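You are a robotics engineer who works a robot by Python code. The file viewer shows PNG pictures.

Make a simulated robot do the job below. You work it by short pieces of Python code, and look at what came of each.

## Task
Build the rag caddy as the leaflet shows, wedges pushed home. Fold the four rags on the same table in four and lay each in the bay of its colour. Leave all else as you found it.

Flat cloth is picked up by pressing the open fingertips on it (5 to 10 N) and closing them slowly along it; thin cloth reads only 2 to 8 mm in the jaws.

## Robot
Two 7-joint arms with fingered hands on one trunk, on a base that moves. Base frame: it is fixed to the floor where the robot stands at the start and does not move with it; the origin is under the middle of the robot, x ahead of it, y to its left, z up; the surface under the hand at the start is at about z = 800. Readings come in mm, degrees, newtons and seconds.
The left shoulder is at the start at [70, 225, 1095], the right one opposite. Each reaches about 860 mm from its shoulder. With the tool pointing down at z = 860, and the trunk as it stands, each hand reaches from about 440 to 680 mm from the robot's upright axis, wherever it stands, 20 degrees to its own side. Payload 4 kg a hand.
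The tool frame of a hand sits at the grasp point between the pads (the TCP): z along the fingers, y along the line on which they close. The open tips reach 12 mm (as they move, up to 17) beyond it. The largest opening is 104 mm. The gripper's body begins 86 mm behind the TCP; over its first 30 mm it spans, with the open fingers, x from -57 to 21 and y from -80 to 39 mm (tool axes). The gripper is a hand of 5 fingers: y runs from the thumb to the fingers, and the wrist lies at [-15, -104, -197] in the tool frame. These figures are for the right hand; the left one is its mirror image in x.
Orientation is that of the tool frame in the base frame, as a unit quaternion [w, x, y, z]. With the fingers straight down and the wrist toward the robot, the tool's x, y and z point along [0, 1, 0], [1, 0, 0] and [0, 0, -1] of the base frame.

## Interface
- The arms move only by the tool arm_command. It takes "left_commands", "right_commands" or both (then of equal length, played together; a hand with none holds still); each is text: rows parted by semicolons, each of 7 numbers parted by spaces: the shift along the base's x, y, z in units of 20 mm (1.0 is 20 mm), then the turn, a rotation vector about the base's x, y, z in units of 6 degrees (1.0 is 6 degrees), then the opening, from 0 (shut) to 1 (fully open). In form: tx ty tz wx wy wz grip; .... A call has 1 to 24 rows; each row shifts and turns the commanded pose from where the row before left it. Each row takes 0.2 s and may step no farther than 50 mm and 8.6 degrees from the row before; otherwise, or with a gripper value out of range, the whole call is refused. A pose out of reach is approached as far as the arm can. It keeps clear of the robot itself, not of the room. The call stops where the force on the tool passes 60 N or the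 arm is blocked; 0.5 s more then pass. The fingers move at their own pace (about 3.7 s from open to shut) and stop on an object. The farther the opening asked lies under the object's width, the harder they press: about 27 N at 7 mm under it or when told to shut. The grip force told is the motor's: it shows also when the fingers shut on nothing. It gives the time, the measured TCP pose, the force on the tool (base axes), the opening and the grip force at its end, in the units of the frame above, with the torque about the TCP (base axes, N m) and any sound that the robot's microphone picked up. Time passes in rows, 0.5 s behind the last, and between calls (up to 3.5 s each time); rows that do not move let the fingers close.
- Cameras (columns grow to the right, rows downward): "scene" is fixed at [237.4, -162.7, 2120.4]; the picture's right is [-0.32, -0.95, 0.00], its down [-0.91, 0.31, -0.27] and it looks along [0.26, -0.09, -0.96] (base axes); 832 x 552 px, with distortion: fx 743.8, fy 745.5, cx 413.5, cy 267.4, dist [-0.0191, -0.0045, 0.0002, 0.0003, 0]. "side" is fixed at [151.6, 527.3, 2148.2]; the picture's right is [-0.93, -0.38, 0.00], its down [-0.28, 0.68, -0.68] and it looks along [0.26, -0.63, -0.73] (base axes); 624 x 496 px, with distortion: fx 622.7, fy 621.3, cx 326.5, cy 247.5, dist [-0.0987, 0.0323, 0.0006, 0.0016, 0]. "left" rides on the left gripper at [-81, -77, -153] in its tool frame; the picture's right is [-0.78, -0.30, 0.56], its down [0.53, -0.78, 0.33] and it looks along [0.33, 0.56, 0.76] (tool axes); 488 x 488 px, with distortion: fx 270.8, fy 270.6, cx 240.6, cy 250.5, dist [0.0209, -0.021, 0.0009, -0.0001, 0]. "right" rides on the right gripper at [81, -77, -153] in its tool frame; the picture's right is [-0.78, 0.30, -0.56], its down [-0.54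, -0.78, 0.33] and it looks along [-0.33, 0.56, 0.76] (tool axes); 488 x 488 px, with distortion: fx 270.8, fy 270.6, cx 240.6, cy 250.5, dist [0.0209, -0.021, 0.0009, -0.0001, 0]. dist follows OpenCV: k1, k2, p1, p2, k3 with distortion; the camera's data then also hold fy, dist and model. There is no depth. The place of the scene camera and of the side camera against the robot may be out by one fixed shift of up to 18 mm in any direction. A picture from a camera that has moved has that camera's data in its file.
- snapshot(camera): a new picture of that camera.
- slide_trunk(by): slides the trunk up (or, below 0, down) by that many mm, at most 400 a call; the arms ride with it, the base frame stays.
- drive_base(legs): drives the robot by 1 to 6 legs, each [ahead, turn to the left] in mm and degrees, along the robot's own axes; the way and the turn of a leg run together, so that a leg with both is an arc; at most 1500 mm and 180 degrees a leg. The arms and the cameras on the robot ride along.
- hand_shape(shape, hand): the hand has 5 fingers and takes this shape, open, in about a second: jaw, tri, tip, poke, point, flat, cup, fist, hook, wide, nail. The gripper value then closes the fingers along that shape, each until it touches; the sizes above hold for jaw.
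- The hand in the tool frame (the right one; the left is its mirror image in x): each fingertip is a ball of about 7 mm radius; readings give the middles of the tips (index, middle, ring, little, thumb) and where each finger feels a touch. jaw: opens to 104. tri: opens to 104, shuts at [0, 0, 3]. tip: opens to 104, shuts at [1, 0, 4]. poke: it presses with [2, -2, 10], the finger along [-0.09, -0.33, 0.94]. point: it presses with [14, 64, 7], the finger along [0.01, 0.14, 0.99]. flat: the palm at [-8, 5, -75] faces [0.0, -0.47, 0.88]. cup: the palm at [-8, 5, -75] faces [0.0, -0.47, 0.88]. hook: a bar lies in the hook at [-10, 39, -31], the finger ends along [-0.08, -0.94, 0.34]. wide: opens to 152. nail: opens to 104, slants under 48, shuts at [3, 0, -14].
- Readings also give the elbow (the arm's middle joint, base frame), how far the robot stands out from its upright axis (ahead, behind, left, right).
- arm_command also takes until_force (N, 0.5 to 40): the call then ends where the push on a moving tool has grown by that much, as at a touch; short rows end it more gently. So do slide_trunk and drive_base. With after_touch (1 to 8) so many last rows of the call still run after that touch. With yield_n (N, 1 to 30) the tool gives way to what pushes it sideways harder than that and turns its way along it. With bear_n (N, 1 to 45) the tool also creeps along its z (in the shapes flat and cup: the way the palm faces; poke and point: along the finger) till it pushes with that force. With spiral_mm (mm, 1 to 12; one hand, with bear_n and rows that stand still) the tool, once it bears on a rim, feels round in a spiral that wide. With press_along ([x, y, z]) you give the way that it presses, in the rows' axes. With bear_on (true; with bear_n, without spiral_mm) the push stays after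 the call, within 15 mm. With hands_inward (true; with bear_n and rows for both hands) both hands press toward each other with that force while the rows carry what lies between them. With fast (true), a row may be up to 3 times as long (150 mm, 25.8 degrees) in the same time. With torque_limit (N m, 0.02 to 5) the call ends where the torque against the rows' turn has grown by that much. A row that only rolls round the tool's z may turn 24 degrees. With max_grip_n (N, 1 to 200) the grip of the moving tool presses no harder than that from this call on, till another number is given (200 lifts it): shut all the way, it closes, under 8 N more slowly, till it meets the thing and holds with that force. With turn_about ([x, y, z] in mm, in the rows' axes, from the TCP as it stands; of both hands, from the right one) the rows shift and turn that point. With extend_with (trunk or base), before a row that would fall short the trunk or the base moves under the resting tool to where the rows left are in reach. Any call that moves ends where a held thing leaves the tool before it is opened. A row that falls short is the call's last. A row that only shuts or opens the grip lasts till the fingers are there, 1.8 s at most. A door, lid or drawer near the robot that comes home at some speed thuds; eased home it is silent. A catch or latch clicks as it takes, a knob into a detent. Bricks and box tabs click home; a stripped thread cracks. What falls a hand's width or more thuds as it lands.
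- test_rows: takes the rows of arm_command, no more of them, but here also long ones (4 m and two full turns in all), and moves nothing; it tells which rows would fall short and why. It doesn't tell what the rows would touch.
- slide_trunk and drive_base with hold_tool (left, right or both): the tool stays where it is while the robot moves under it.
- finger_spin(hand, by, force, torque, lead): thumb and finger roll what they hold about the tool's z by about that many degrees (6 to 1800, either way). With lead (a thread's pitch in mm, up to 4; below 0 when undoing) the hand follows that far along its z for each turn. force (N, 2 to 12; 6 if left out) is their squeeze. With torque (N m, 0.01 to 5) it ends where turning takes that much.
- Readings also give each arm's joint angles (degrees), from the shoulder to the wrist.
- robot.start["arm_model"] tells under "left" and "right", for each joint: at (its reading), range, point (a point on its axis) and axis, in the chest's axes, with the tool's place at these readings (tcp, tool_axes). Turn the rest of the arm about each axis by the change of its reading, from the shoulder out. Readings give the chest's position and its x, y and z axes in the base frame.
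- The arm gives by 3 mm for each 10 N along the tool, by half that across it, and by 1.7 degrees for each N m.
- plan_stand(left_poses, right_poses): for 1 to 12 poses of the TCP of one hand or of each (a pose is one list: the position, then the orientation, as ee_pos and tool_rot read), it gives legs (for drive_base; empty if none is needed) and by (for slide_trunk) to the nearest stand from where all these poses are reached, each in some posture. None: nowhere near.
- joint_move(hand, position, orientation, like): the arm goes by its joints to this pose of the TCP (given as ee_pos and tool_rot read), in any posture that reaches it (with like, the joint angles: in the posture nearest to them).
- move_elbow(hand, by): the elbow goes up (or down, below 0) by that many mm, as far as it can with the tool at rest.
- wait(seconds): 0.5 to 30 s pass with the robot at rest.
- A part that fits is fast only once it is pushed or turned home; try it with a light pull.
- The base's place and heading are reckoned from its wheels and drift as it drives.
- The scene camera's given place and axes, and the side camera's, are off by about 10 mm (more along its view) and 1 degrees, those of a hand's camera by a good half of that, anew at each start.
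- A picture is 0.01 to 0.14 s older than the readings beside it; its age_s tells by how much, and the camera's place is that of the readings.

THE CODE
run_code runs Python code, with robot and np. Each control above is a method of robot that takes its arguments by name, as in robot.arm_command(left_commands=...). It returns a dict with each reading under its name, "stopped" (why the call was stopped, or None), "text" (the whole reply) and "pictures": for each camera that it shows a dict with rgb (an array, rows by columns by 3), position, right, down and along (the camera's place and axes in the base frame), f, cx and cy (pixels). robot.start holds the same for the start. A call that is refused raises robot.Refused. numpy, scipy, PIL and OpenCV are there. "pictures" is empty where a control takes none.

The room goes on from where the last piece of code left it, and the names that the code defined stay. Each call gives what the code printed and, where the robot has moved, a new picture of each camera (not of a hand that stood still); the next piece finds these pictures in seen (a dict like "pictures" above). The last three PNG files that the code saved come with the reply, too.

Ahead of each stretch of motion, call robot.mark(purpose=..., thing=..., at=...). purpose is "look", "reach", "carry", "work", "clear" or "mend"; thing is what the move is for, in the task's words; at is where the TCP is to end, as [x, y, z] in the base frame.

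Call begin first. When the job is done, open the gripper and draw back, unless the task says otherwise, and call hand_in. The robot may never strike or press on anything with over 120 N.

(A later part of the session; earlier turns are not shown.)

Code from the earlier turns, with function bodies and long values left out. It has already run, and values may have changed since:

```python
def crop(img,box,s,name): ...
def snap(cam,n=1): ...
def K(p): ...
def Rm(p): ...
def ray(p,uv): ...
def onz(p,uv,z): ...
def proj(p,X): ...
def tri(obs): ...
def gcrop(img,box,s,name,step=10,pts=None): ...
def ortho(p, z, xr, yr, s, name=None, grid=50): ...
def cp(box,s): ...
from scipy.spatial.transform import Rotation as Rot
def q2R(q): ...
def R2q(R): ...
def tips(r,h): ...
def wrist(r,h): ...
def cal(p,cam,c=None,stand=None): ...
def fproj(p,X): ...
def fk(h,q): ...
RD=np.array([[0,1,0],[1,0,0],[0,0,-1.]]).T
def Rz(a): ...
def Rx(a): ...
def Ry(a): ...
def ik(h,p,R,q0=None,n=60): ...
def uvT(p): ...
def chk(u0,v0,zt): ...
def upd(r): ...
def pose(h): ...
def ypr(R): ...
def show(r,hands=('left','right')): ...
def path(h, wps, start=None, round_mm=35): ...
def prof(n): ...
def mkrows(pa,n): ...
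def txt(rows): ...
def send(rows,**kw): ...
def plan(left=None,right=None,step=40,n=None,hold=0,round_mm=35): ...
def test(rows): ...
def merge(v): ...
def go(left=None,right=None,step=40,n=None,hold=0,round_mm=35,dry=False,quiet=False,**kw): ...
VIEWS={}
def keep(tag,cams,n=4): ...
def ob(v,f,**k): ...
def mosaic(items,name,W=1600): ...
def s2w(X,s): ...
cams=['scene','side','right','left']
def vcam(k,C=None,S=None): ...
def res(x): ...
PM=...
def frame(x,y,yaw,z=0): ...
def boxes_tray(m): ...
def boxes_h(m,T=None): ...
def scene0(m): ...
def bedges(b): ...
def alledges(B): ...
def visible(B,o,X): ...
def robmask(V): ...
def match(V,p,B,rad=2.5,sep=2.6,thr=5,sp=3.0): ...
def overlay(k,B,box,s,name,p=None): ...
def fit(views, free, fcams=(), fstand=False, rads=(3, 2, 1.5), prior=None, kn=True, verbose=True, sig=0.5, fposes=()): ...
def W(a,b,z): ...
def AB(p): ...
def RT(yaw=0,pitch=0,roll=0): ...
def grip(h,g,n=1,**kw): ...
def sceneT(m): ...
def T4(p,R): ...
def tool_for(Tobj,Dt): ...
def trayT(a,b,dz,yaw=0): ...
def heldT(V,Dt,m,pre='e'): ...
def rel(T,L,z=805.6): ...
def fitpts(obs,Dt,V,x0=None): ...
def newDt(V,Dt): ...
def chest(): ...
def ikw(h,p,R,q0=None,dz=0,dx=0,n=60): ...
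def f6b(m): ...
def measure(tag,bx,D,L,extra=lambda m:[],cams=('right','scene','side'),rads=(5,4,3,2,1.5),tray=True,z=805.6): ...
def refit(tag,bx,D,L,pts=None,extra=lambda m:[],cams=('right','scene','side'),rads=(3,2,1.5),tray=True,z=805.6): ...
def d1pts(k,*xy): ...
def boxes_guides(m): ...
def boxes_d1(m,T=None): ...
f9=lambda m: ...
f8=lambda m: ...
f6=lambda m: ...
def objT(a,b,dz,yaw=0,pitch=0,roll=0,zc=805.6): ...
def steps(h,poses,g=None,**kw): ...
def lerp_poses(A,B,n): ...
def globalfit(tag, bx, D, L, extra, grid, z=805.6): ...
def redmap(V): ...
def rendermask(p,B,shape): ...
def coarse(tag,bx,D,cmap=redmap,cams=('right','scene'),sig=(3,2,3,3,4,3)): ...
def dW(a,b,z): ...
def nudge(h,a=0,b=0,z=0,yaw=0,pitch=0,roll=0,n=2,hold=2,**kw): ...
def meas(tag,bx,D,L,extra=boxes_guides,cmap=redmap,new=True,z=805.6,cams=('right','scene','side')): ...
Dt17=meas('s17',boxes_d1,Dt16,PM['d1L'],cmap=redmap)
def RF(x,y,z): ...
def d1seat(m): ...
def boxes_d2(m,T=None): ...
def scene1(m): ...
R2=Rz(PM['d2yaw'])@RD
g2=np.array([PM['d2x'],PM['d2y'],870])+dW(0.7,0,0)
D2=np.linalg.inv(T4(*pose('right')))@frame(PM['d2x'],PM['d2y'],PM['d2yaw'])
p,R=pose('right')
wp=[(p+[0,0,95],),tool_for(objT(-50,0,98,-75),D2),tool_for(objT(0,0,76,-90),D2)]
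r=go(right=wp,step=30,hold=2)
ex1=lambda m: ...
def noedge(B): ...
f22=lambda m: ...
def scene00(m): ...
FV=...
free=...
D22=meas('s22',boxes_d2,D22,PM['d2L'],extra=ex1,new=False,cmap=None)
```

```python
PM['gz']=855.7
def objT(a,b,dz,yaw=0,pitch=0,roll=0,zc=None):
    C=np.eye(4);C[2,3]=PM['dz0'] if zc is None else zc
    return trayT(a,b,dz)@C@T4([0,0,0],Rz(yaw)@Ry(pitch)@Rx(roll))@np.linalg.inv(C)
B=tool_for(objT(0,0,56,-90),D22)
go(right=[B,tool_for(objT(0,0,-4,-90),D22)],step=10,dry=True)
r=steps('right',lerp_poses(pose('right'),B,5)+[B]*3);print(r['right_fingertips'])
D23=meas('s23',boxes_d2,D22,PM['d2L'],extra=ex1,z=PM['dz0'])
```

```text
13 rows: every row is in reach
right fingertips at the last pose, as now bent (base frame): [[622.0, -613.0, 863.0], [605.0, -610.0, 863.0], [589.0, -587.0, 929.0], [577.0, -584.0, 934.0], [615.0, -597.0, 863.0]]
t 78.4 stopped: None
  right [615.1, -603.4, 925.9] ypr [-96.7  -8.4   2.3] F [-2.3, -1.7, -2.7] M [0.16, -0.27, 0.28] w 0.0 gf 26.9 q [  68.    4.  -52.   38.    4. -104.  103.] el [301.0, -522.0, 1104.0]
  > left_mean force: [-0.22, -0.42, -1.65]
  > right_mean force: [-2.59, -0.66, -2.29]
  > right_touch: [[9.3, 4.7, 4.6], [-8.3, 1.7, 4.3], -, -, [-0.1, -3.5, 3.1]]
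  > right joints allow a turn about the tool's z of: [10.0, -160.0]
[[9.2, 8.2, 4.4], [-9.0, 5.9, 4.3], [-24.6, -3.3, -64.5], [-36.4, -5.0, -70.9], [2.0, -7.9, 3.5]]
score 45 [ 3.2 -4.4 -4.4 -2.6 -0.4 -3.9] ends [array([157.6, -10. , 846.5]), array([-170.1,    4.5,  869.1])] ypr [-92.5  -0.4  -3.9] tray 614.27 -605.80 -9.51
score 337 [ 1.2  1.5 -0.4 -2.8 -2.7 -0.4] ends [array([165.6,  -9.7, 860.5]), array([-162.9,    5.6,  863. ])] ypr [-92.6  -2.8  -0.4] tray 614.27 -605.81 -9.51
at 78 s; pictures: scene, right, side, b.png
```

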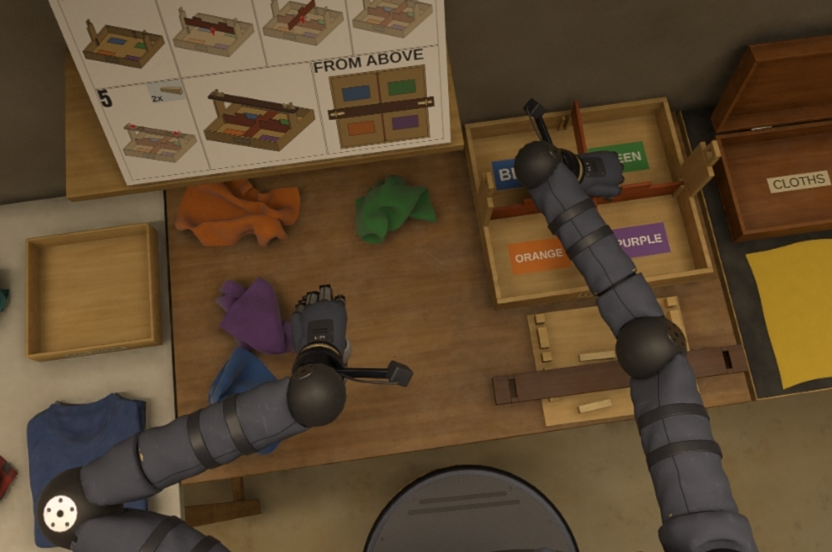

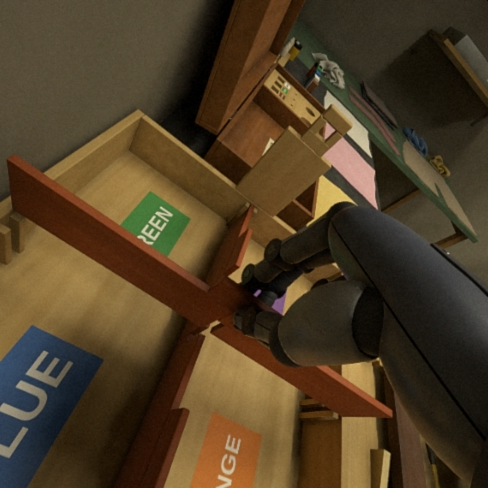

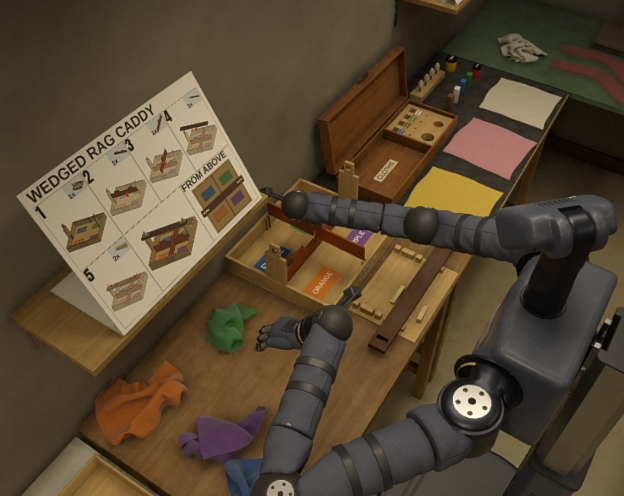

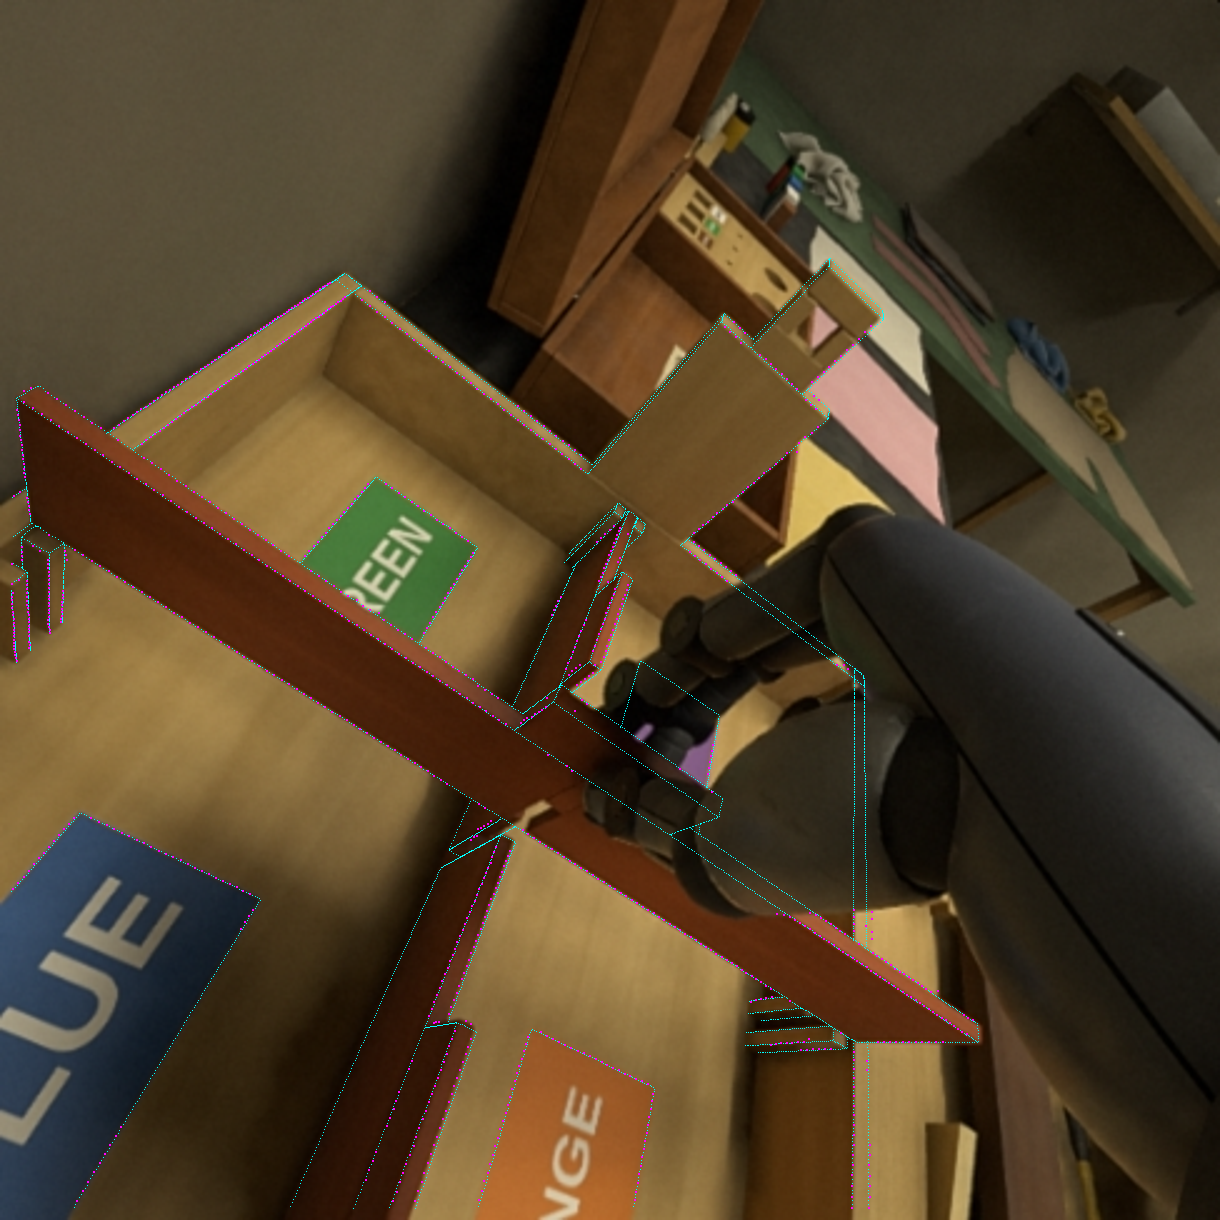

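```python
B=tool_for(objT(0,0,54.5,-90,0,-0.4),D23)
r=steps('right',lerp_poses(pose('right'),B,3)+[B]*3);print(r['right_fingertips'])
D24=meas('s24',boxes_d2,D23,PM['d2L'],extra=ex1,z=PM['dz0'])
```

```text
t 79.7 stopped: None
  right [613.1, -604.1, 925.4] ypr [-94.   -5.7   2.4] F [-2.0, -0.7, -0.9] M [0.18, -0.02, 0.18] w 0.0 gf 26.9 q [  67.    7.  -50.   44.    6. -104.  101.] el [293.0, -537.0, 1096.0]
  > left_mean force: [-0.27, -0.46, -1.36]
  > right_mean force: [-1.88, -0.57, -0.86]
  > right_touch: [[9.7, 2.8, 3.9], [-8.1, 2.3, 3.9], -, -, [-0.6, -2.6, 2.0]]
  > right joints allow a turn about the tool's z of: [10.0, -160.0]
[[9.0, 7.2, 3.7], [-9.0, 5.9, 4.3], [-24.6, -3.3, -64.5], [-36.4, -5.0, -70.9], [2.0, -7.9, 3.5]]
score 332 [-0.   0.3 -0.   1.2 -0.2  0.3] ends [array([164.4,   3.8, 860.1]), array([-164.3,   -3.6,  862.1])] ypr [-88.7  -0.3  -0.4] tray 614.15 -605.91 -9.50
score 332 [-0.   0.4 -0.   1.2 -0.3  0.3] ends [array([164.4,   3.8, 860. ]), array([-164.3,   -3.6,  862.2])] ypr [-88.7  -0.3  -0.4] tray 614.15 -605.92 -9.50
at 80 s; pictures: scene, side, b.png
```

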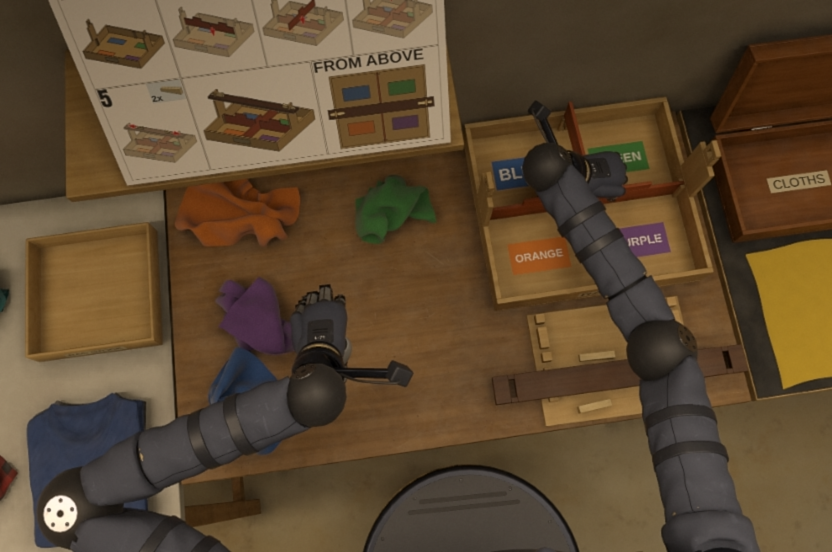

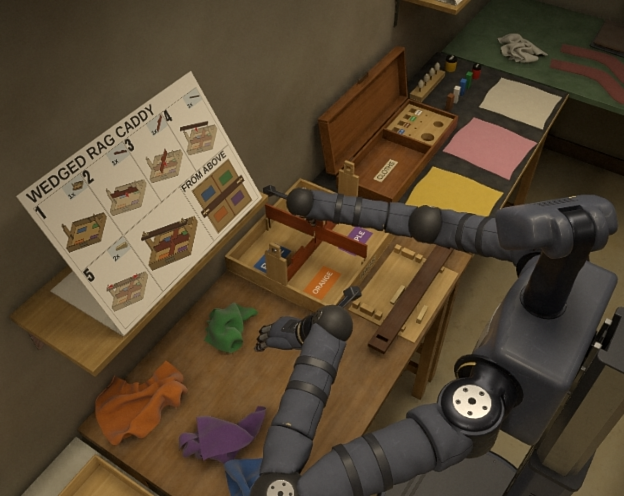

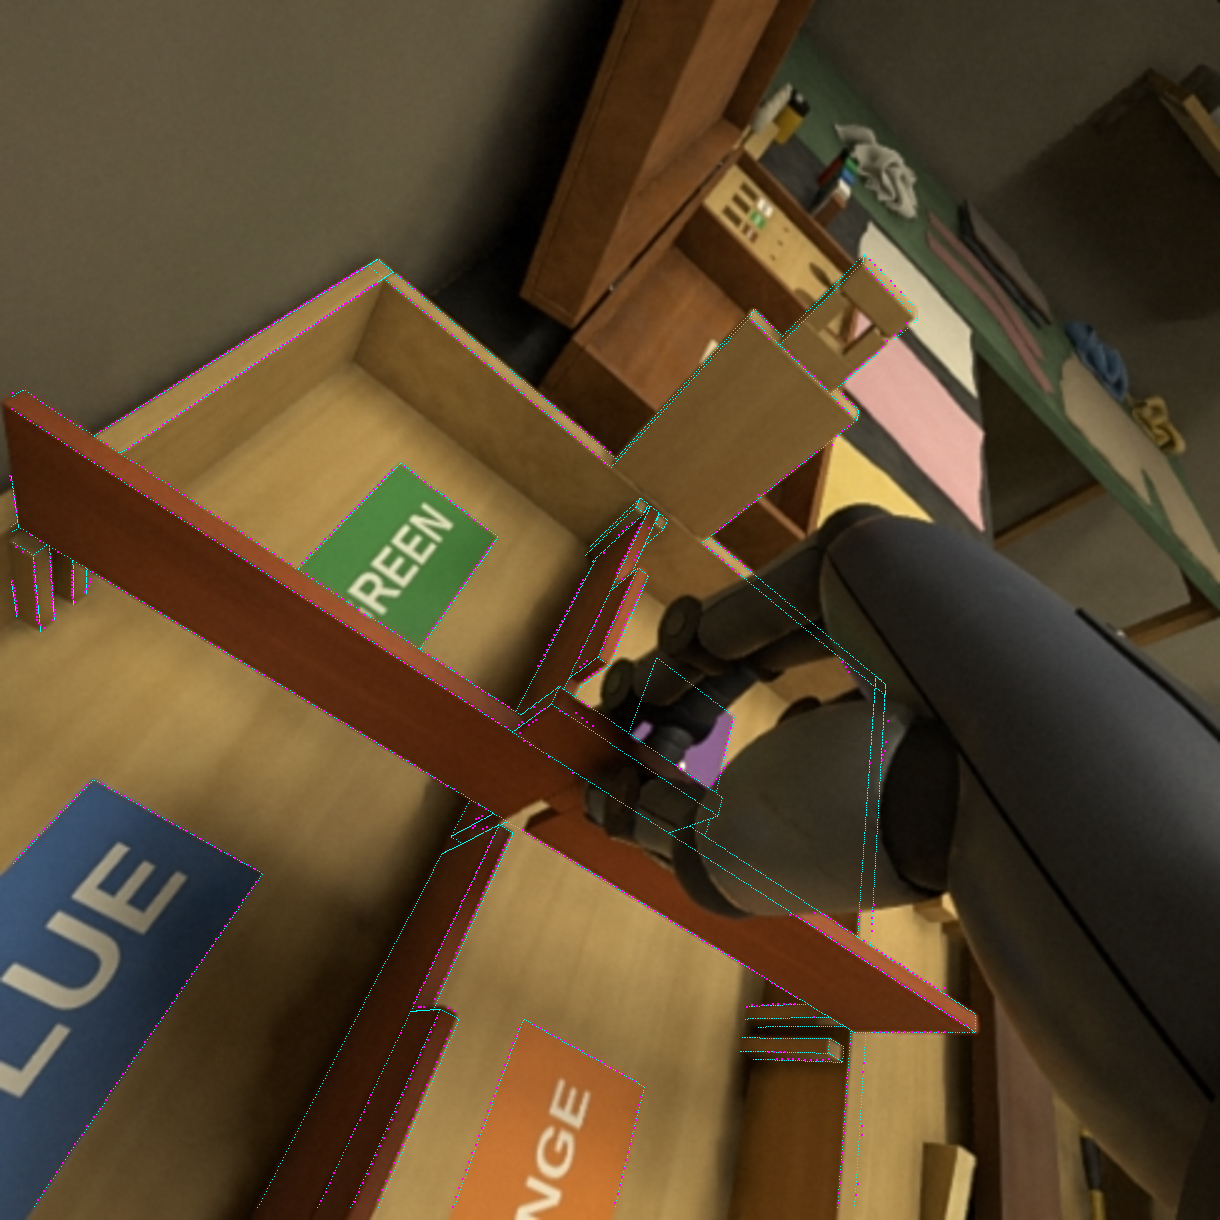

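```python
B=tool_for(objT(0,0,52.5,-90,0,-0.5),D24)
r=steps('right',lerp_poses(pose('right'),B,2)+[B]*2);print(r['right_fingertips'])
D25=meas('s25',boxes_d2,D24,PM['d2L'],extra=ex1,z=PM['dz0'],cmap=None)
```

```text
t 80.6 stopped: None
  right [613.3, -605.0, 923.4] ypr [-95.5  -5.7   2.3] F [-0.5, -0.6, 1.0] M [0.29, 0.12, 0.12] w 0.0 gf 27.4 q [  67.    7.  -50.   42.    5. -104.  102.] el [296.0, -533.0, 1098.0]
  > left_mean force: [-0.24, -0.44, -1.34]
  > right_mean force: [-0.53, -0.64, 0.72]
  > right_touch: [[9.5, 4.0, 3.7], [-8.4, 1.7, 3.5], -, -, [-0.4, -2.5, 2.6]]
  > right joints allow a turn about the tool's z of: [10.0, -160.0]
[[9.0, 7.2, 3.7], [-9.0, 5.9, 4.3], [-24.6, -3.3, -64.5], [-36.4, -5.0, -70.9], [2.0, -7.9, 3.5]]
score 319 [-0.2  0.   0.  -0.   0.1 -0. ] ends [array([164.8,  -1.4, 857.9]), array([-164. ,   -0.2,  860.3])] ypr [-90.2  -0.3  -0.4] tray 614.09 -605.76 -9.51
at 81 s; pictures: scene, side, b.png
```

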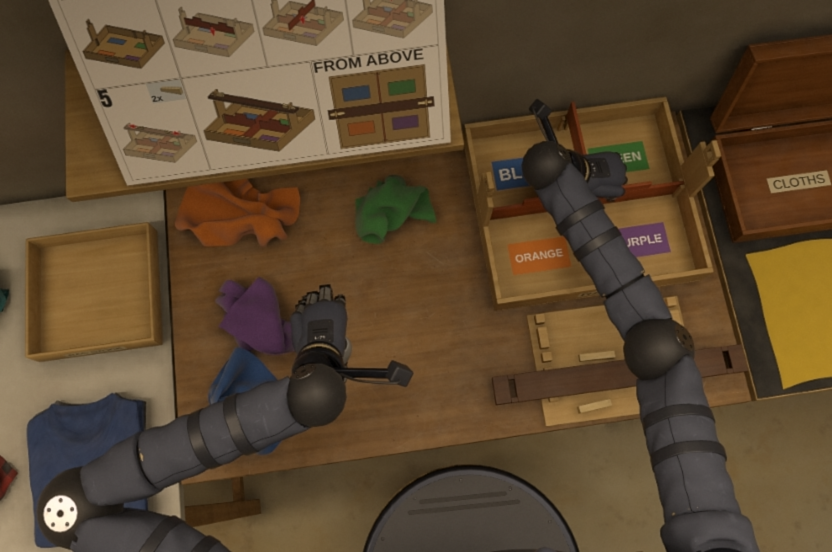

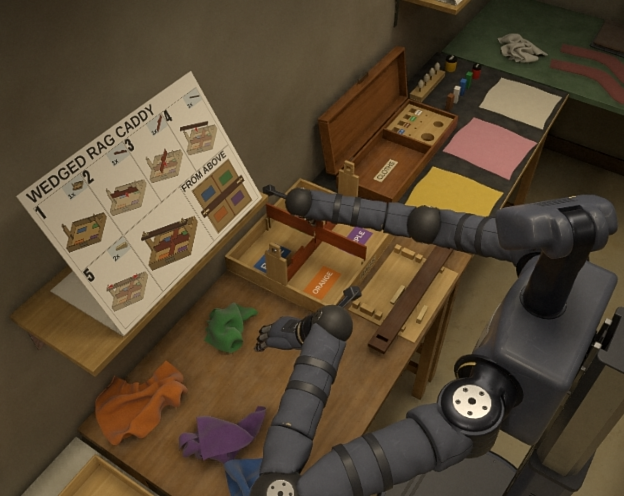

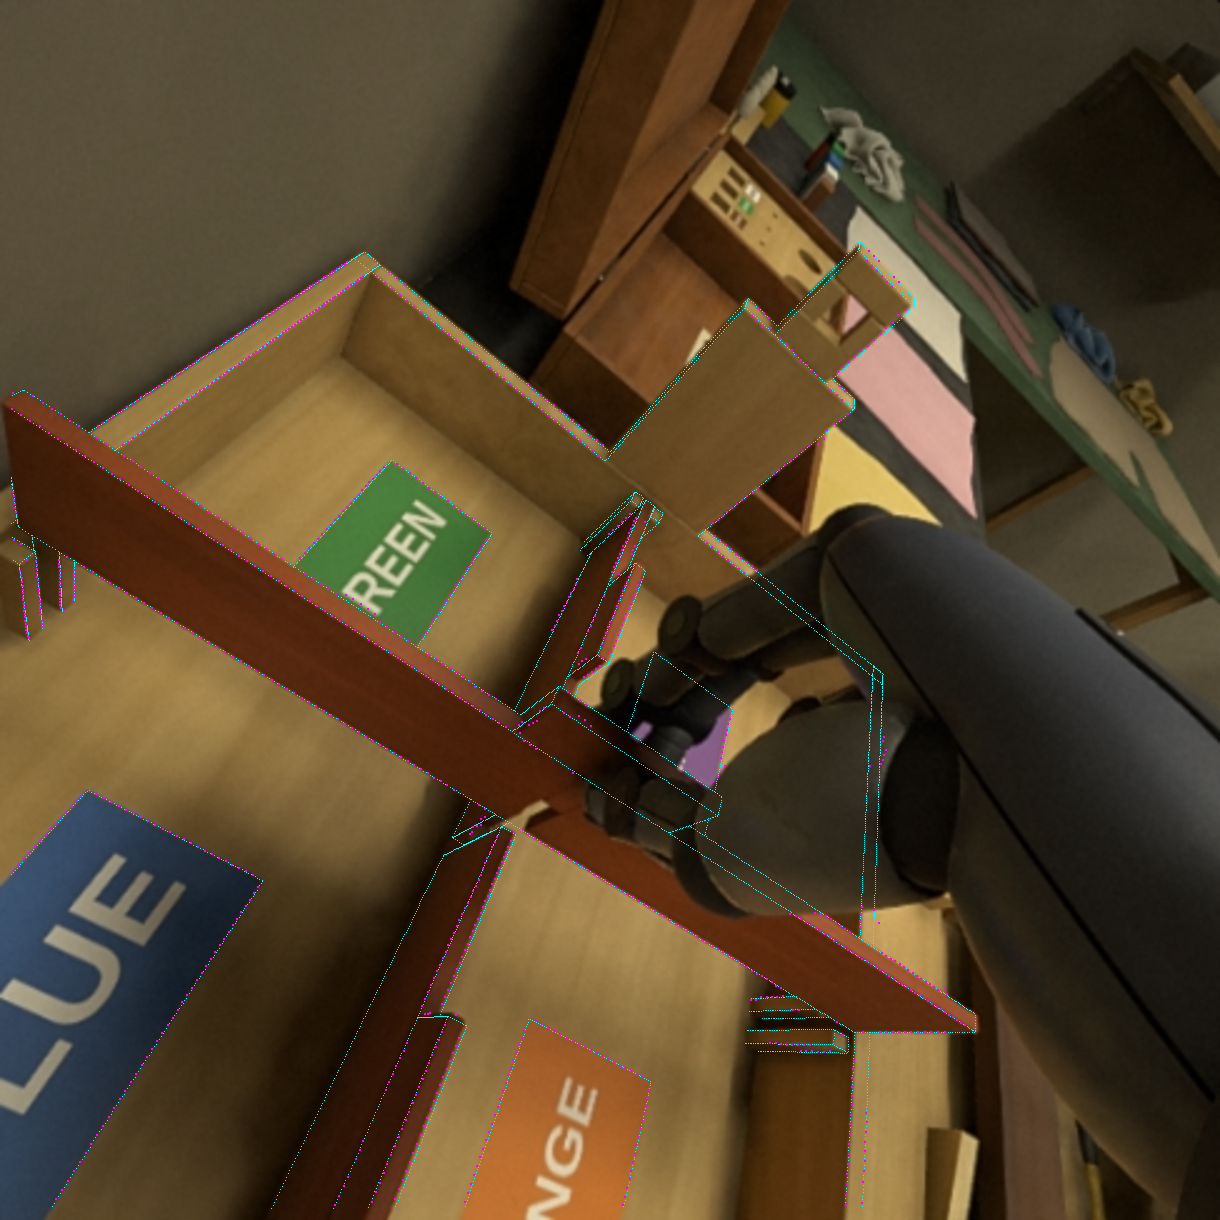

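```python
p,R=pose('right');R2=Rz(0.08)@R;p1=p+dW(-0.3,0.9,0);p2=p1+dW(0,0,-11)
r=steps('right',[(p1,R2)]*2+lerp_poses((p1,R2),(p2,R2),4)+[(p2,R2)]*2)
D26=meas('s26',boxes_d2,D25,PM['d2L'],extra=ex1,z=PM['dz0'])
```

```text
t 82.3 stopped: None
  right [612.2, -603.6, 913.0] ypr [-95.6  -5.7   2.4] F [-5.9, -0.7, 1.3] M [0.31, -0.35, 0.46] w 0.0 gf 27.3 q [  66.    6.  -50.   41.    5. -102.  102.] el [295.0, -530.0, 1094.0]
  > left_mean force: [-0.16, -0.35, -1.27]
  > right_mean force: [-5.83, -0.71, 1.29]
  > right_touch: [[10.5, 2.6, 3.6], [-7.9, 2.0, 3.6], -, -, [0.4, -3.7, 2.6]]
  > right joints allow a turn about the tool's z of: [10.0, -160.0]
score 317 [-0.1  0.3  0.2  0.7 -0.   3. ] ends [array([165. ,   1.4, 856.3]), array([-163.5,   -0.6,  841.6])] ypr [-89.7  -0.3   2.6] tray 614.26 -605.67 -9.52
score 318 [-0.   0.2 -0.   0.6  0.   2.9] ends [array([164.9,   1.3, 856. ]), array([-163.6,   -0.6,  841.5])] ypr [-89.7  -0.2   2.5] tray 614.26 -605.67 -9.52
at 82 s; pictures: scene, right, side, b.png
```

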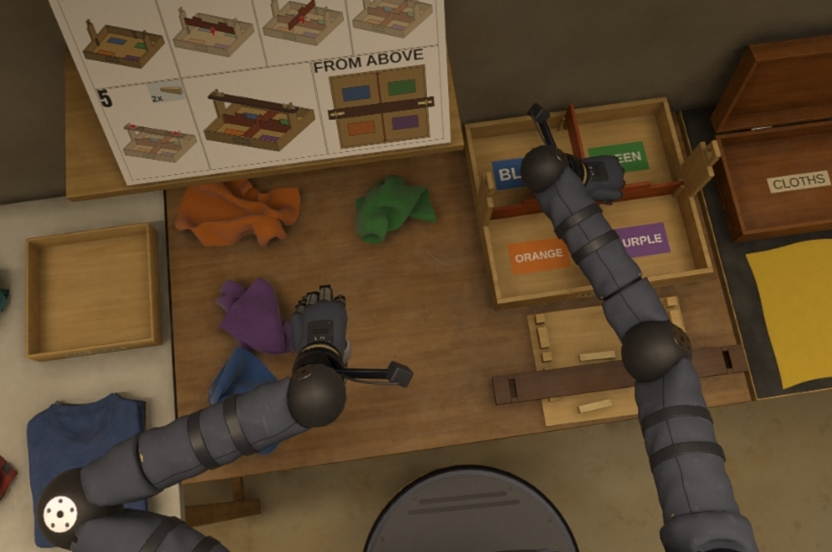

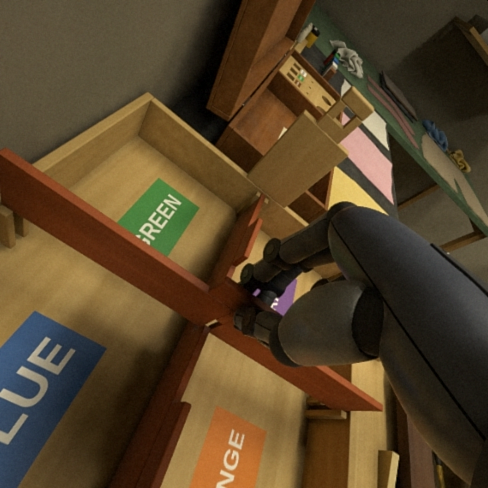

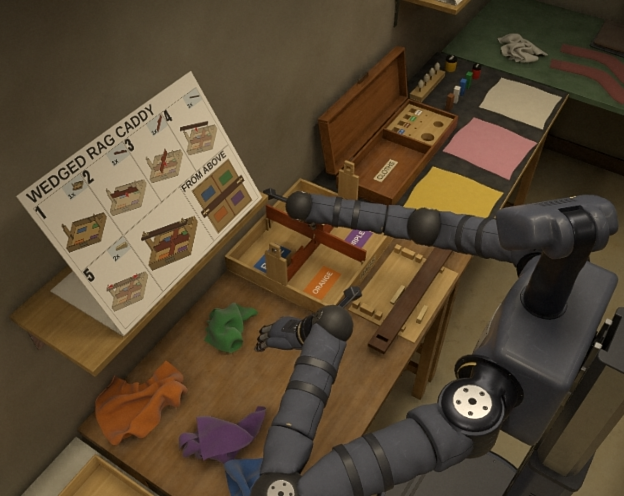

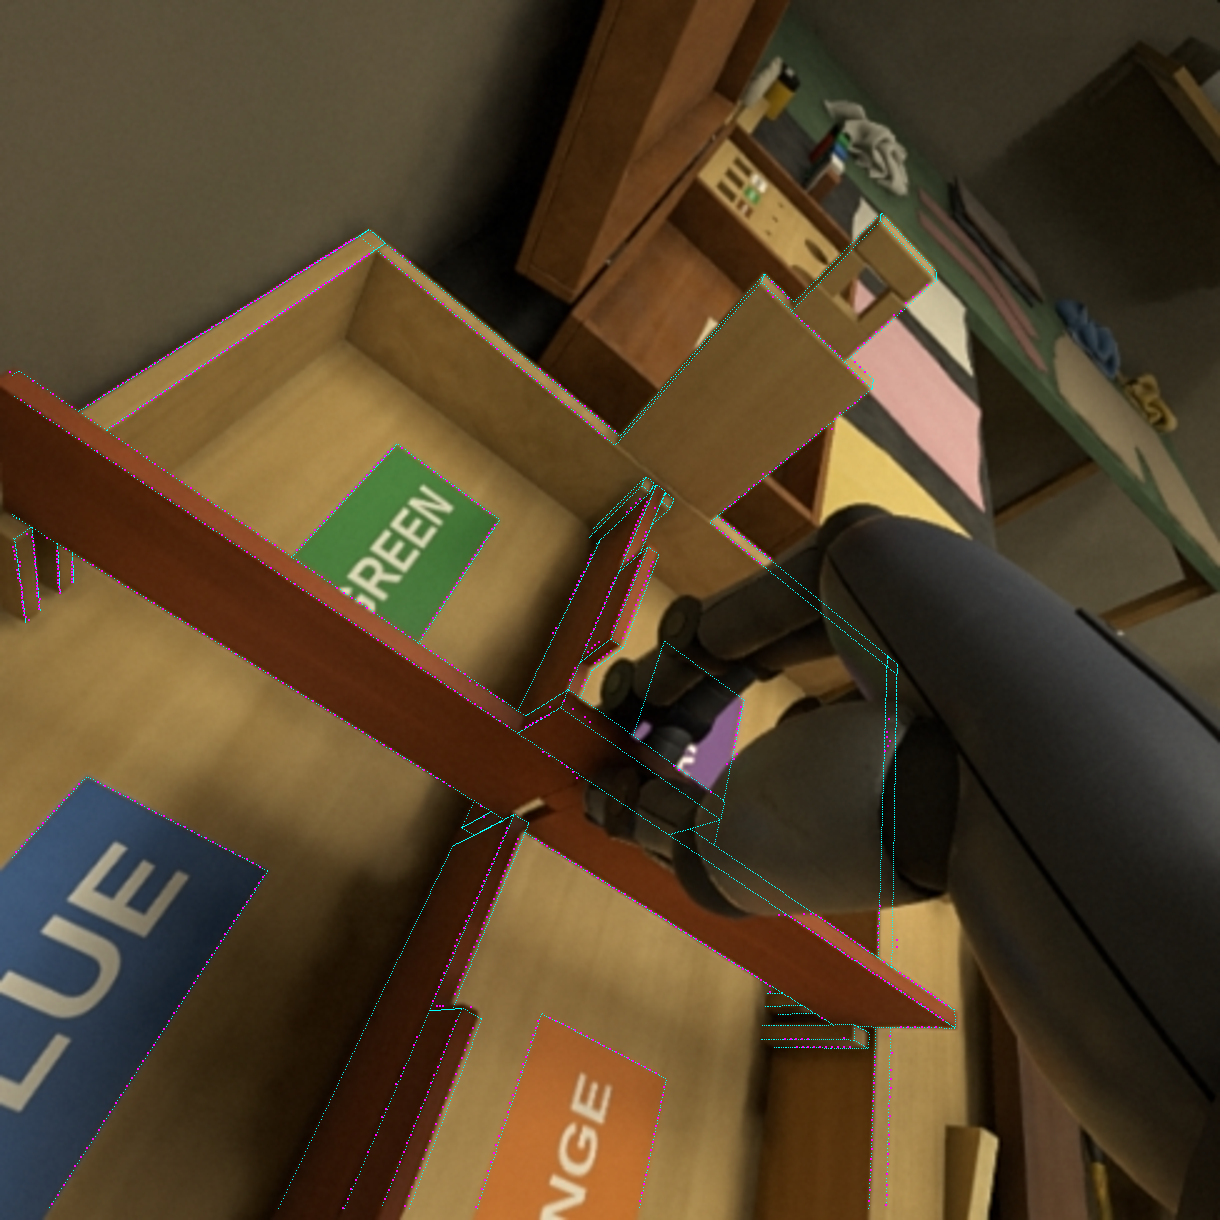

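```python
p,R=pose('right');Z=Rz(PM['tyaw']);R1=Rz(-0.6)@R;p1=p+dW(0,-1.0,0.5);R2=Z@Ry(2.5)@Z.T@R1;p2=p1+dW(0.3,0,-3)
r=steps('right',[(p1,R1)]*2+lerp_poses((p1,R1),(p2,R2),3)+[(p2,R2)]*2)
D27=meas('s27',boxes_d2,D26,PM['d2L'],extra=ex1,z=PM['dz0'])
```

```text
t 83.8 stopped: None
  right [611.7, -604.5, 911.0] ypr [-95.7  -5.2   0.1] F [-5.9, 0.5, 2.5] M [0.01, -0.29, 0.31] w 0.0 gf 26.6 q [  68.    4.  -50.   36.    5. -102.  101.] el [301.0, -521.0, 1103.0]
  > left_mean force: [-0.18, -0.36, -1.3]
  > right_mean force: [-5.29, 0.58, 2.45]
  > right_touch: [[8.9, 2.1, 3.9], [-7.6, 1.3, 4.0], -, -, [0.4, -3.4, 3.0]]
  > right joints allow a turn about the tool's z of: [0.0, -160.0]
score 312 [-0.2  1.2  0.2  0.4  0.3  2.8] ends [array([164.7,   1.3, 855.9]), array([-163.7,   -0.8,  838. ])] ypr [-89.6   0.5   3.1] tray 614.11 -605.68 -9.52
score 312 [-0.2  1.2  0.2  0.4  0.3  2.8] ends [array([164.7,   1.3, 855.9]), array([-163.6,   -0.8,  837.9])] ypr [-89.6   0.5   3.1] tray 614.11 -605.68 -9.53
at 84 s; pictures: scene, side, b.png
```

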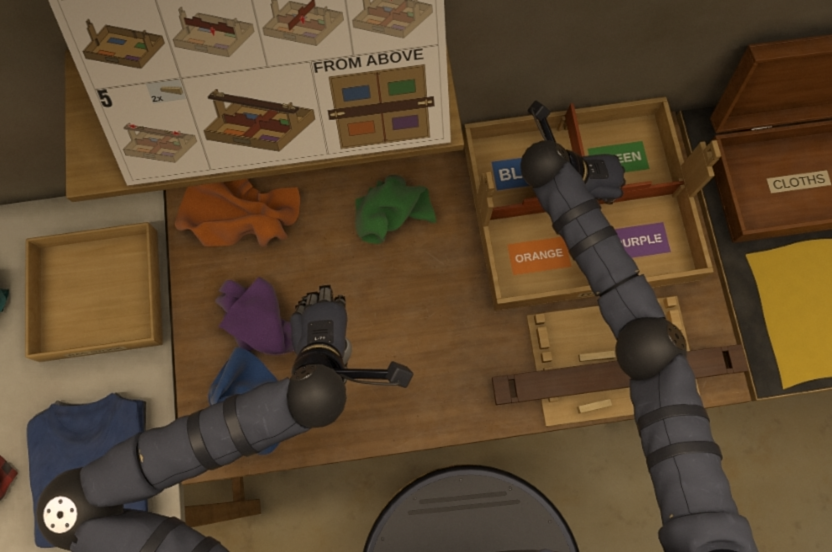

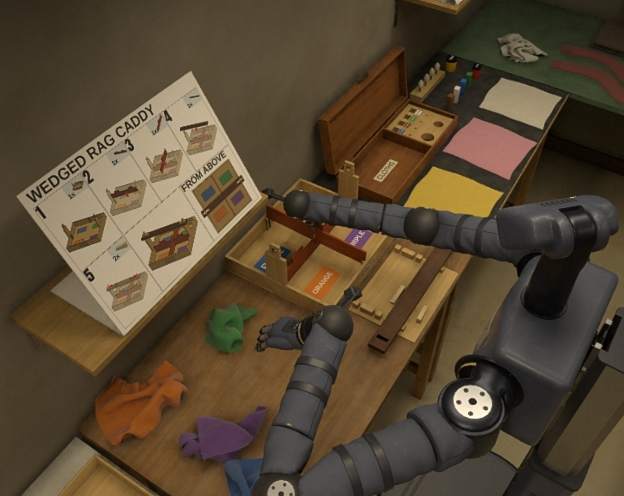

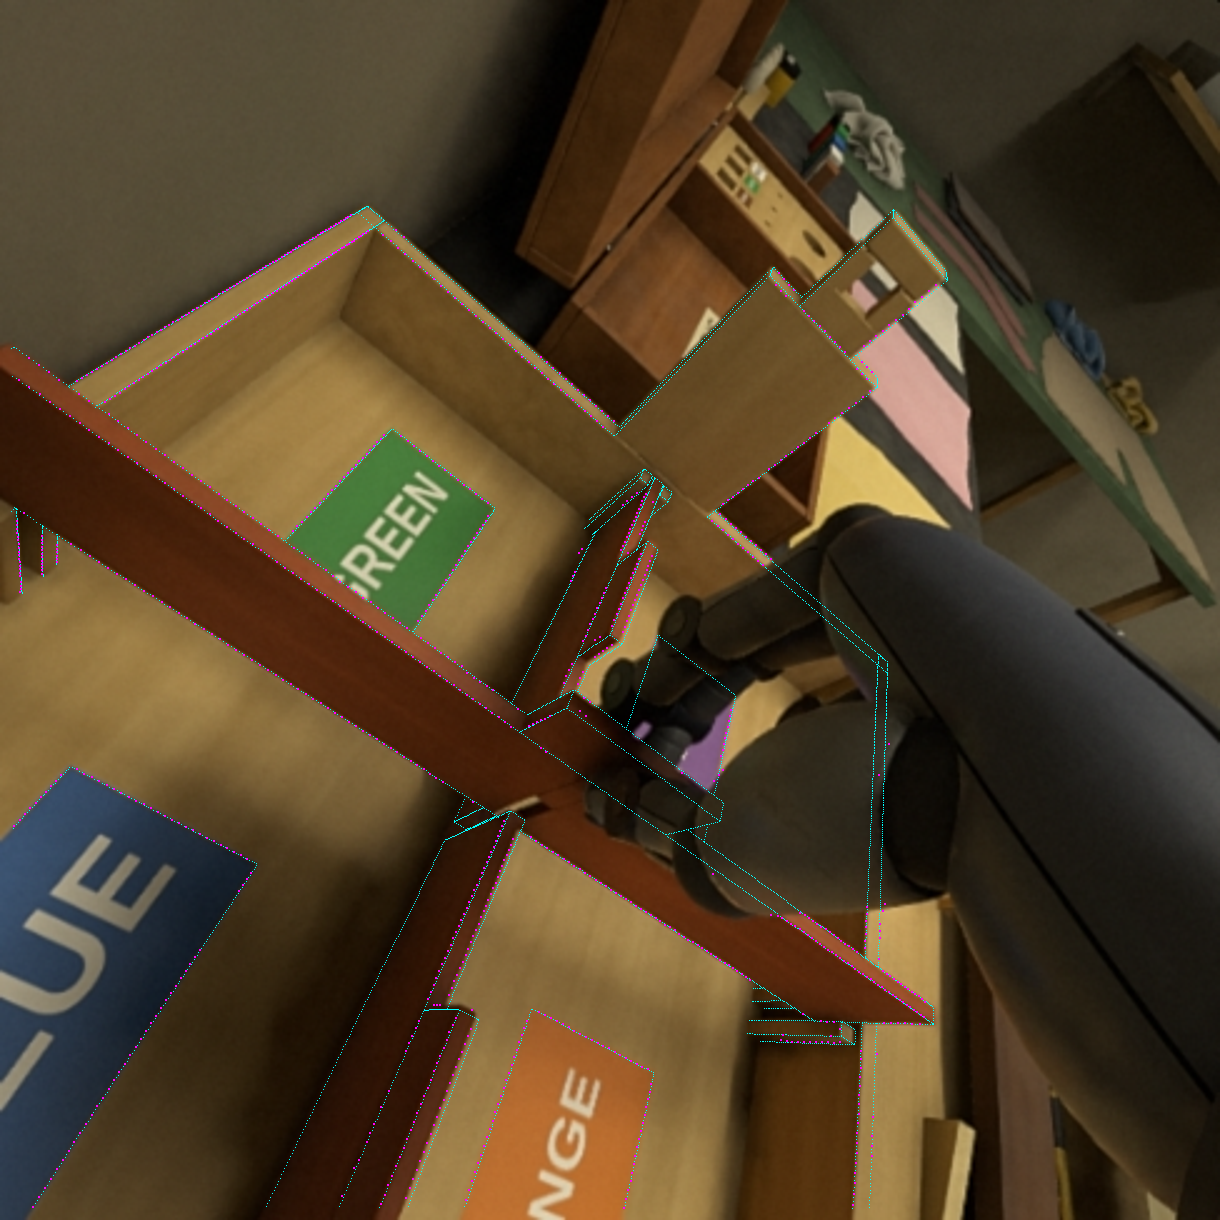

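```python
p,R=pose('right');R1=Z@Ry(-1.5)@Z.T@R;p1=p+dW(0,0,3)
r=steps('right',lerp_poses((p,R),(p1,R1),2)+[(p1,R1)]*3)
D28=meas('s28',boxes_d2,D27,PM['d2L'],extra=ex1,z=PM['dz0'],cmap=None)
```

```text
t 84.9 stopped: None
  right [612.3, -605.1, 913.2] ypr [-95.9  -5.6   1.4] F [-6.5, 0.1, 1.0] M [0.14, -0.38, 0.2] w 0.0 gf 27.3 q [  67.    5.  -50.   38.    5. -102.  102.] el [298.0, -526.0, 1099.0]
  > left_mean force: [-0.14, -0.35, -1.24]
  > right_mean force: [-6.43, 0.19, 0.83]
  > right_touch: [[8.3, 3.2, 3.6], [-7.7, 1.0, 3.7], -, -, [0.4, -2.8, 3.2]]
  > right joints allow a turn about the tool's z of: [10.0, -160.0]
score 313 [-0.5 -1.1  0.1  0.   0.7 -2. ] ends [array([164.8,   1.3, 856.1]), array([-163.8,   -0.8,  842.3])] ypr [-89.6   0.9   2.4] tray 614.20 -605.70 -9.52
at 85 s; pictures: scene, side, b.png
```

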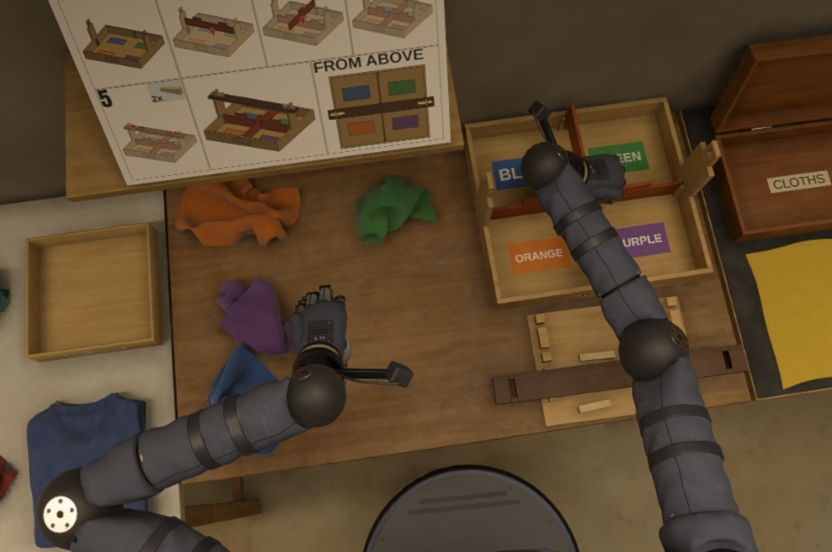

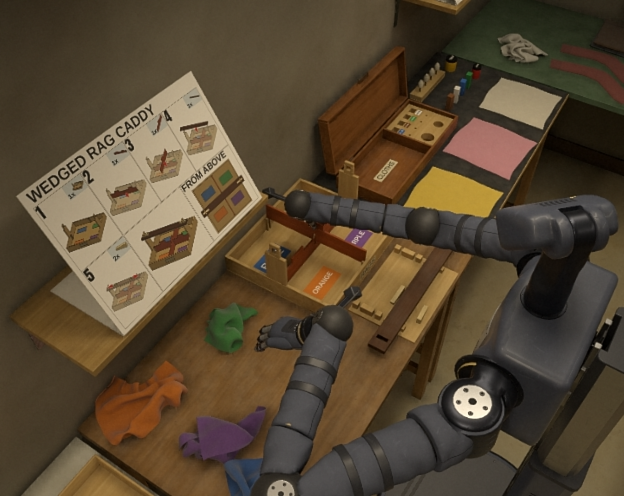

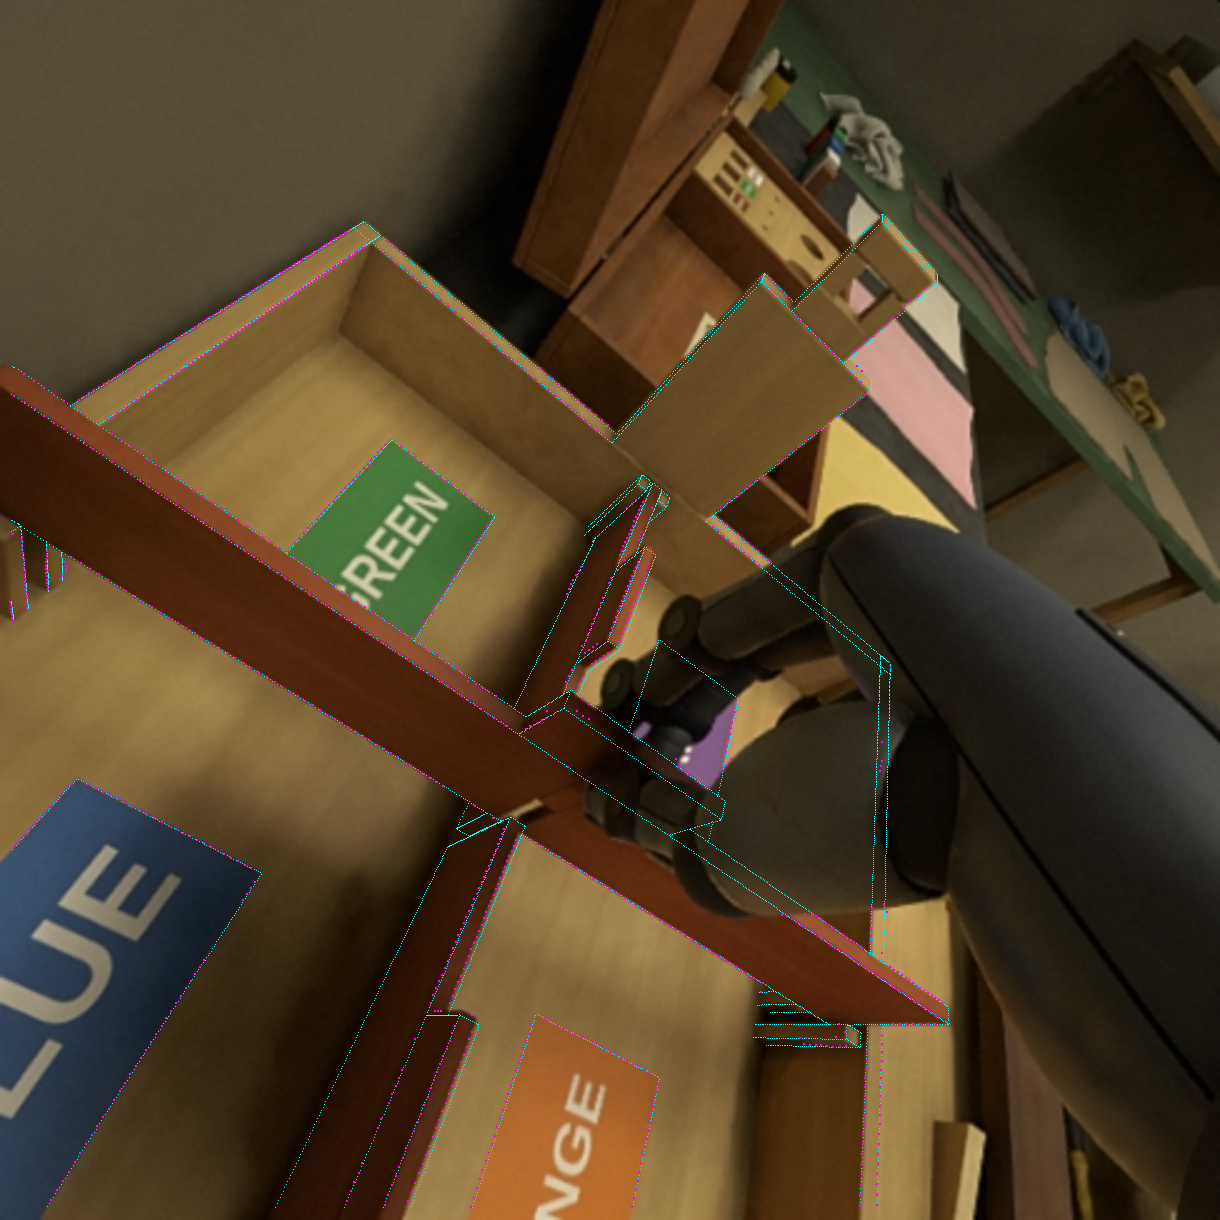

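```python
p,R=pose('right');R1=Rz(-3)@R;p1=p+dW(0,-0.5,-0.5)
r=steps('right',lerp_poses((p,R),(p1,R1),5)+[(p1,R1)]*2)
D29=meas('s29',boxes_d2,D28,PM['d2L'],extra=ex1,z=PM['dz0'])
```

```text
t 86.4 stopped: None
  right [612.3, -605.7, 912.9] ypr [-98.7  -5.4   1.4] F [-3.7, 1.7, 0.1] M [-0.11, -0.02, -0.02] w 0.0 gf 26.8 q [  68.    4.  -50.   34.    5. -102.  104.] el [303.0, -518.0, 1106.0]
  > left_mean force: [-0.21, -0.36, -1.27]
  > right_mean force: [-3.8, 1.69, 0.01]
  > right_touch: [[9.2, 2.6, 3.7], [-8.6, 2.7, 4.2], -, -, [-0.5, -3.4, 3.8]]
  > right joints allow a turn about the tool's z of: [0.0, -160.0]
score 80 [ 1.7  5.4 -3.1  7.7  1.5 10.9] ends [array([170.7,  12.6, 885. ]), array([-148. ,  -14.5,  808.5])] ypr [-84.6   2.2  13.4] tray 614.11 -605.73 -9.53
score 303 [-0.3 -0.  -0.1  2.7  0.6 -0. ] ends [array([165. ,   1.2, 855.8]), array([-163.6,   -0.5,  841.8])] ypr [-89.6   1.6   2.4] tray 614.10 -605.72 -9.53
at 86 s; pictures: scene, side, b.png
```

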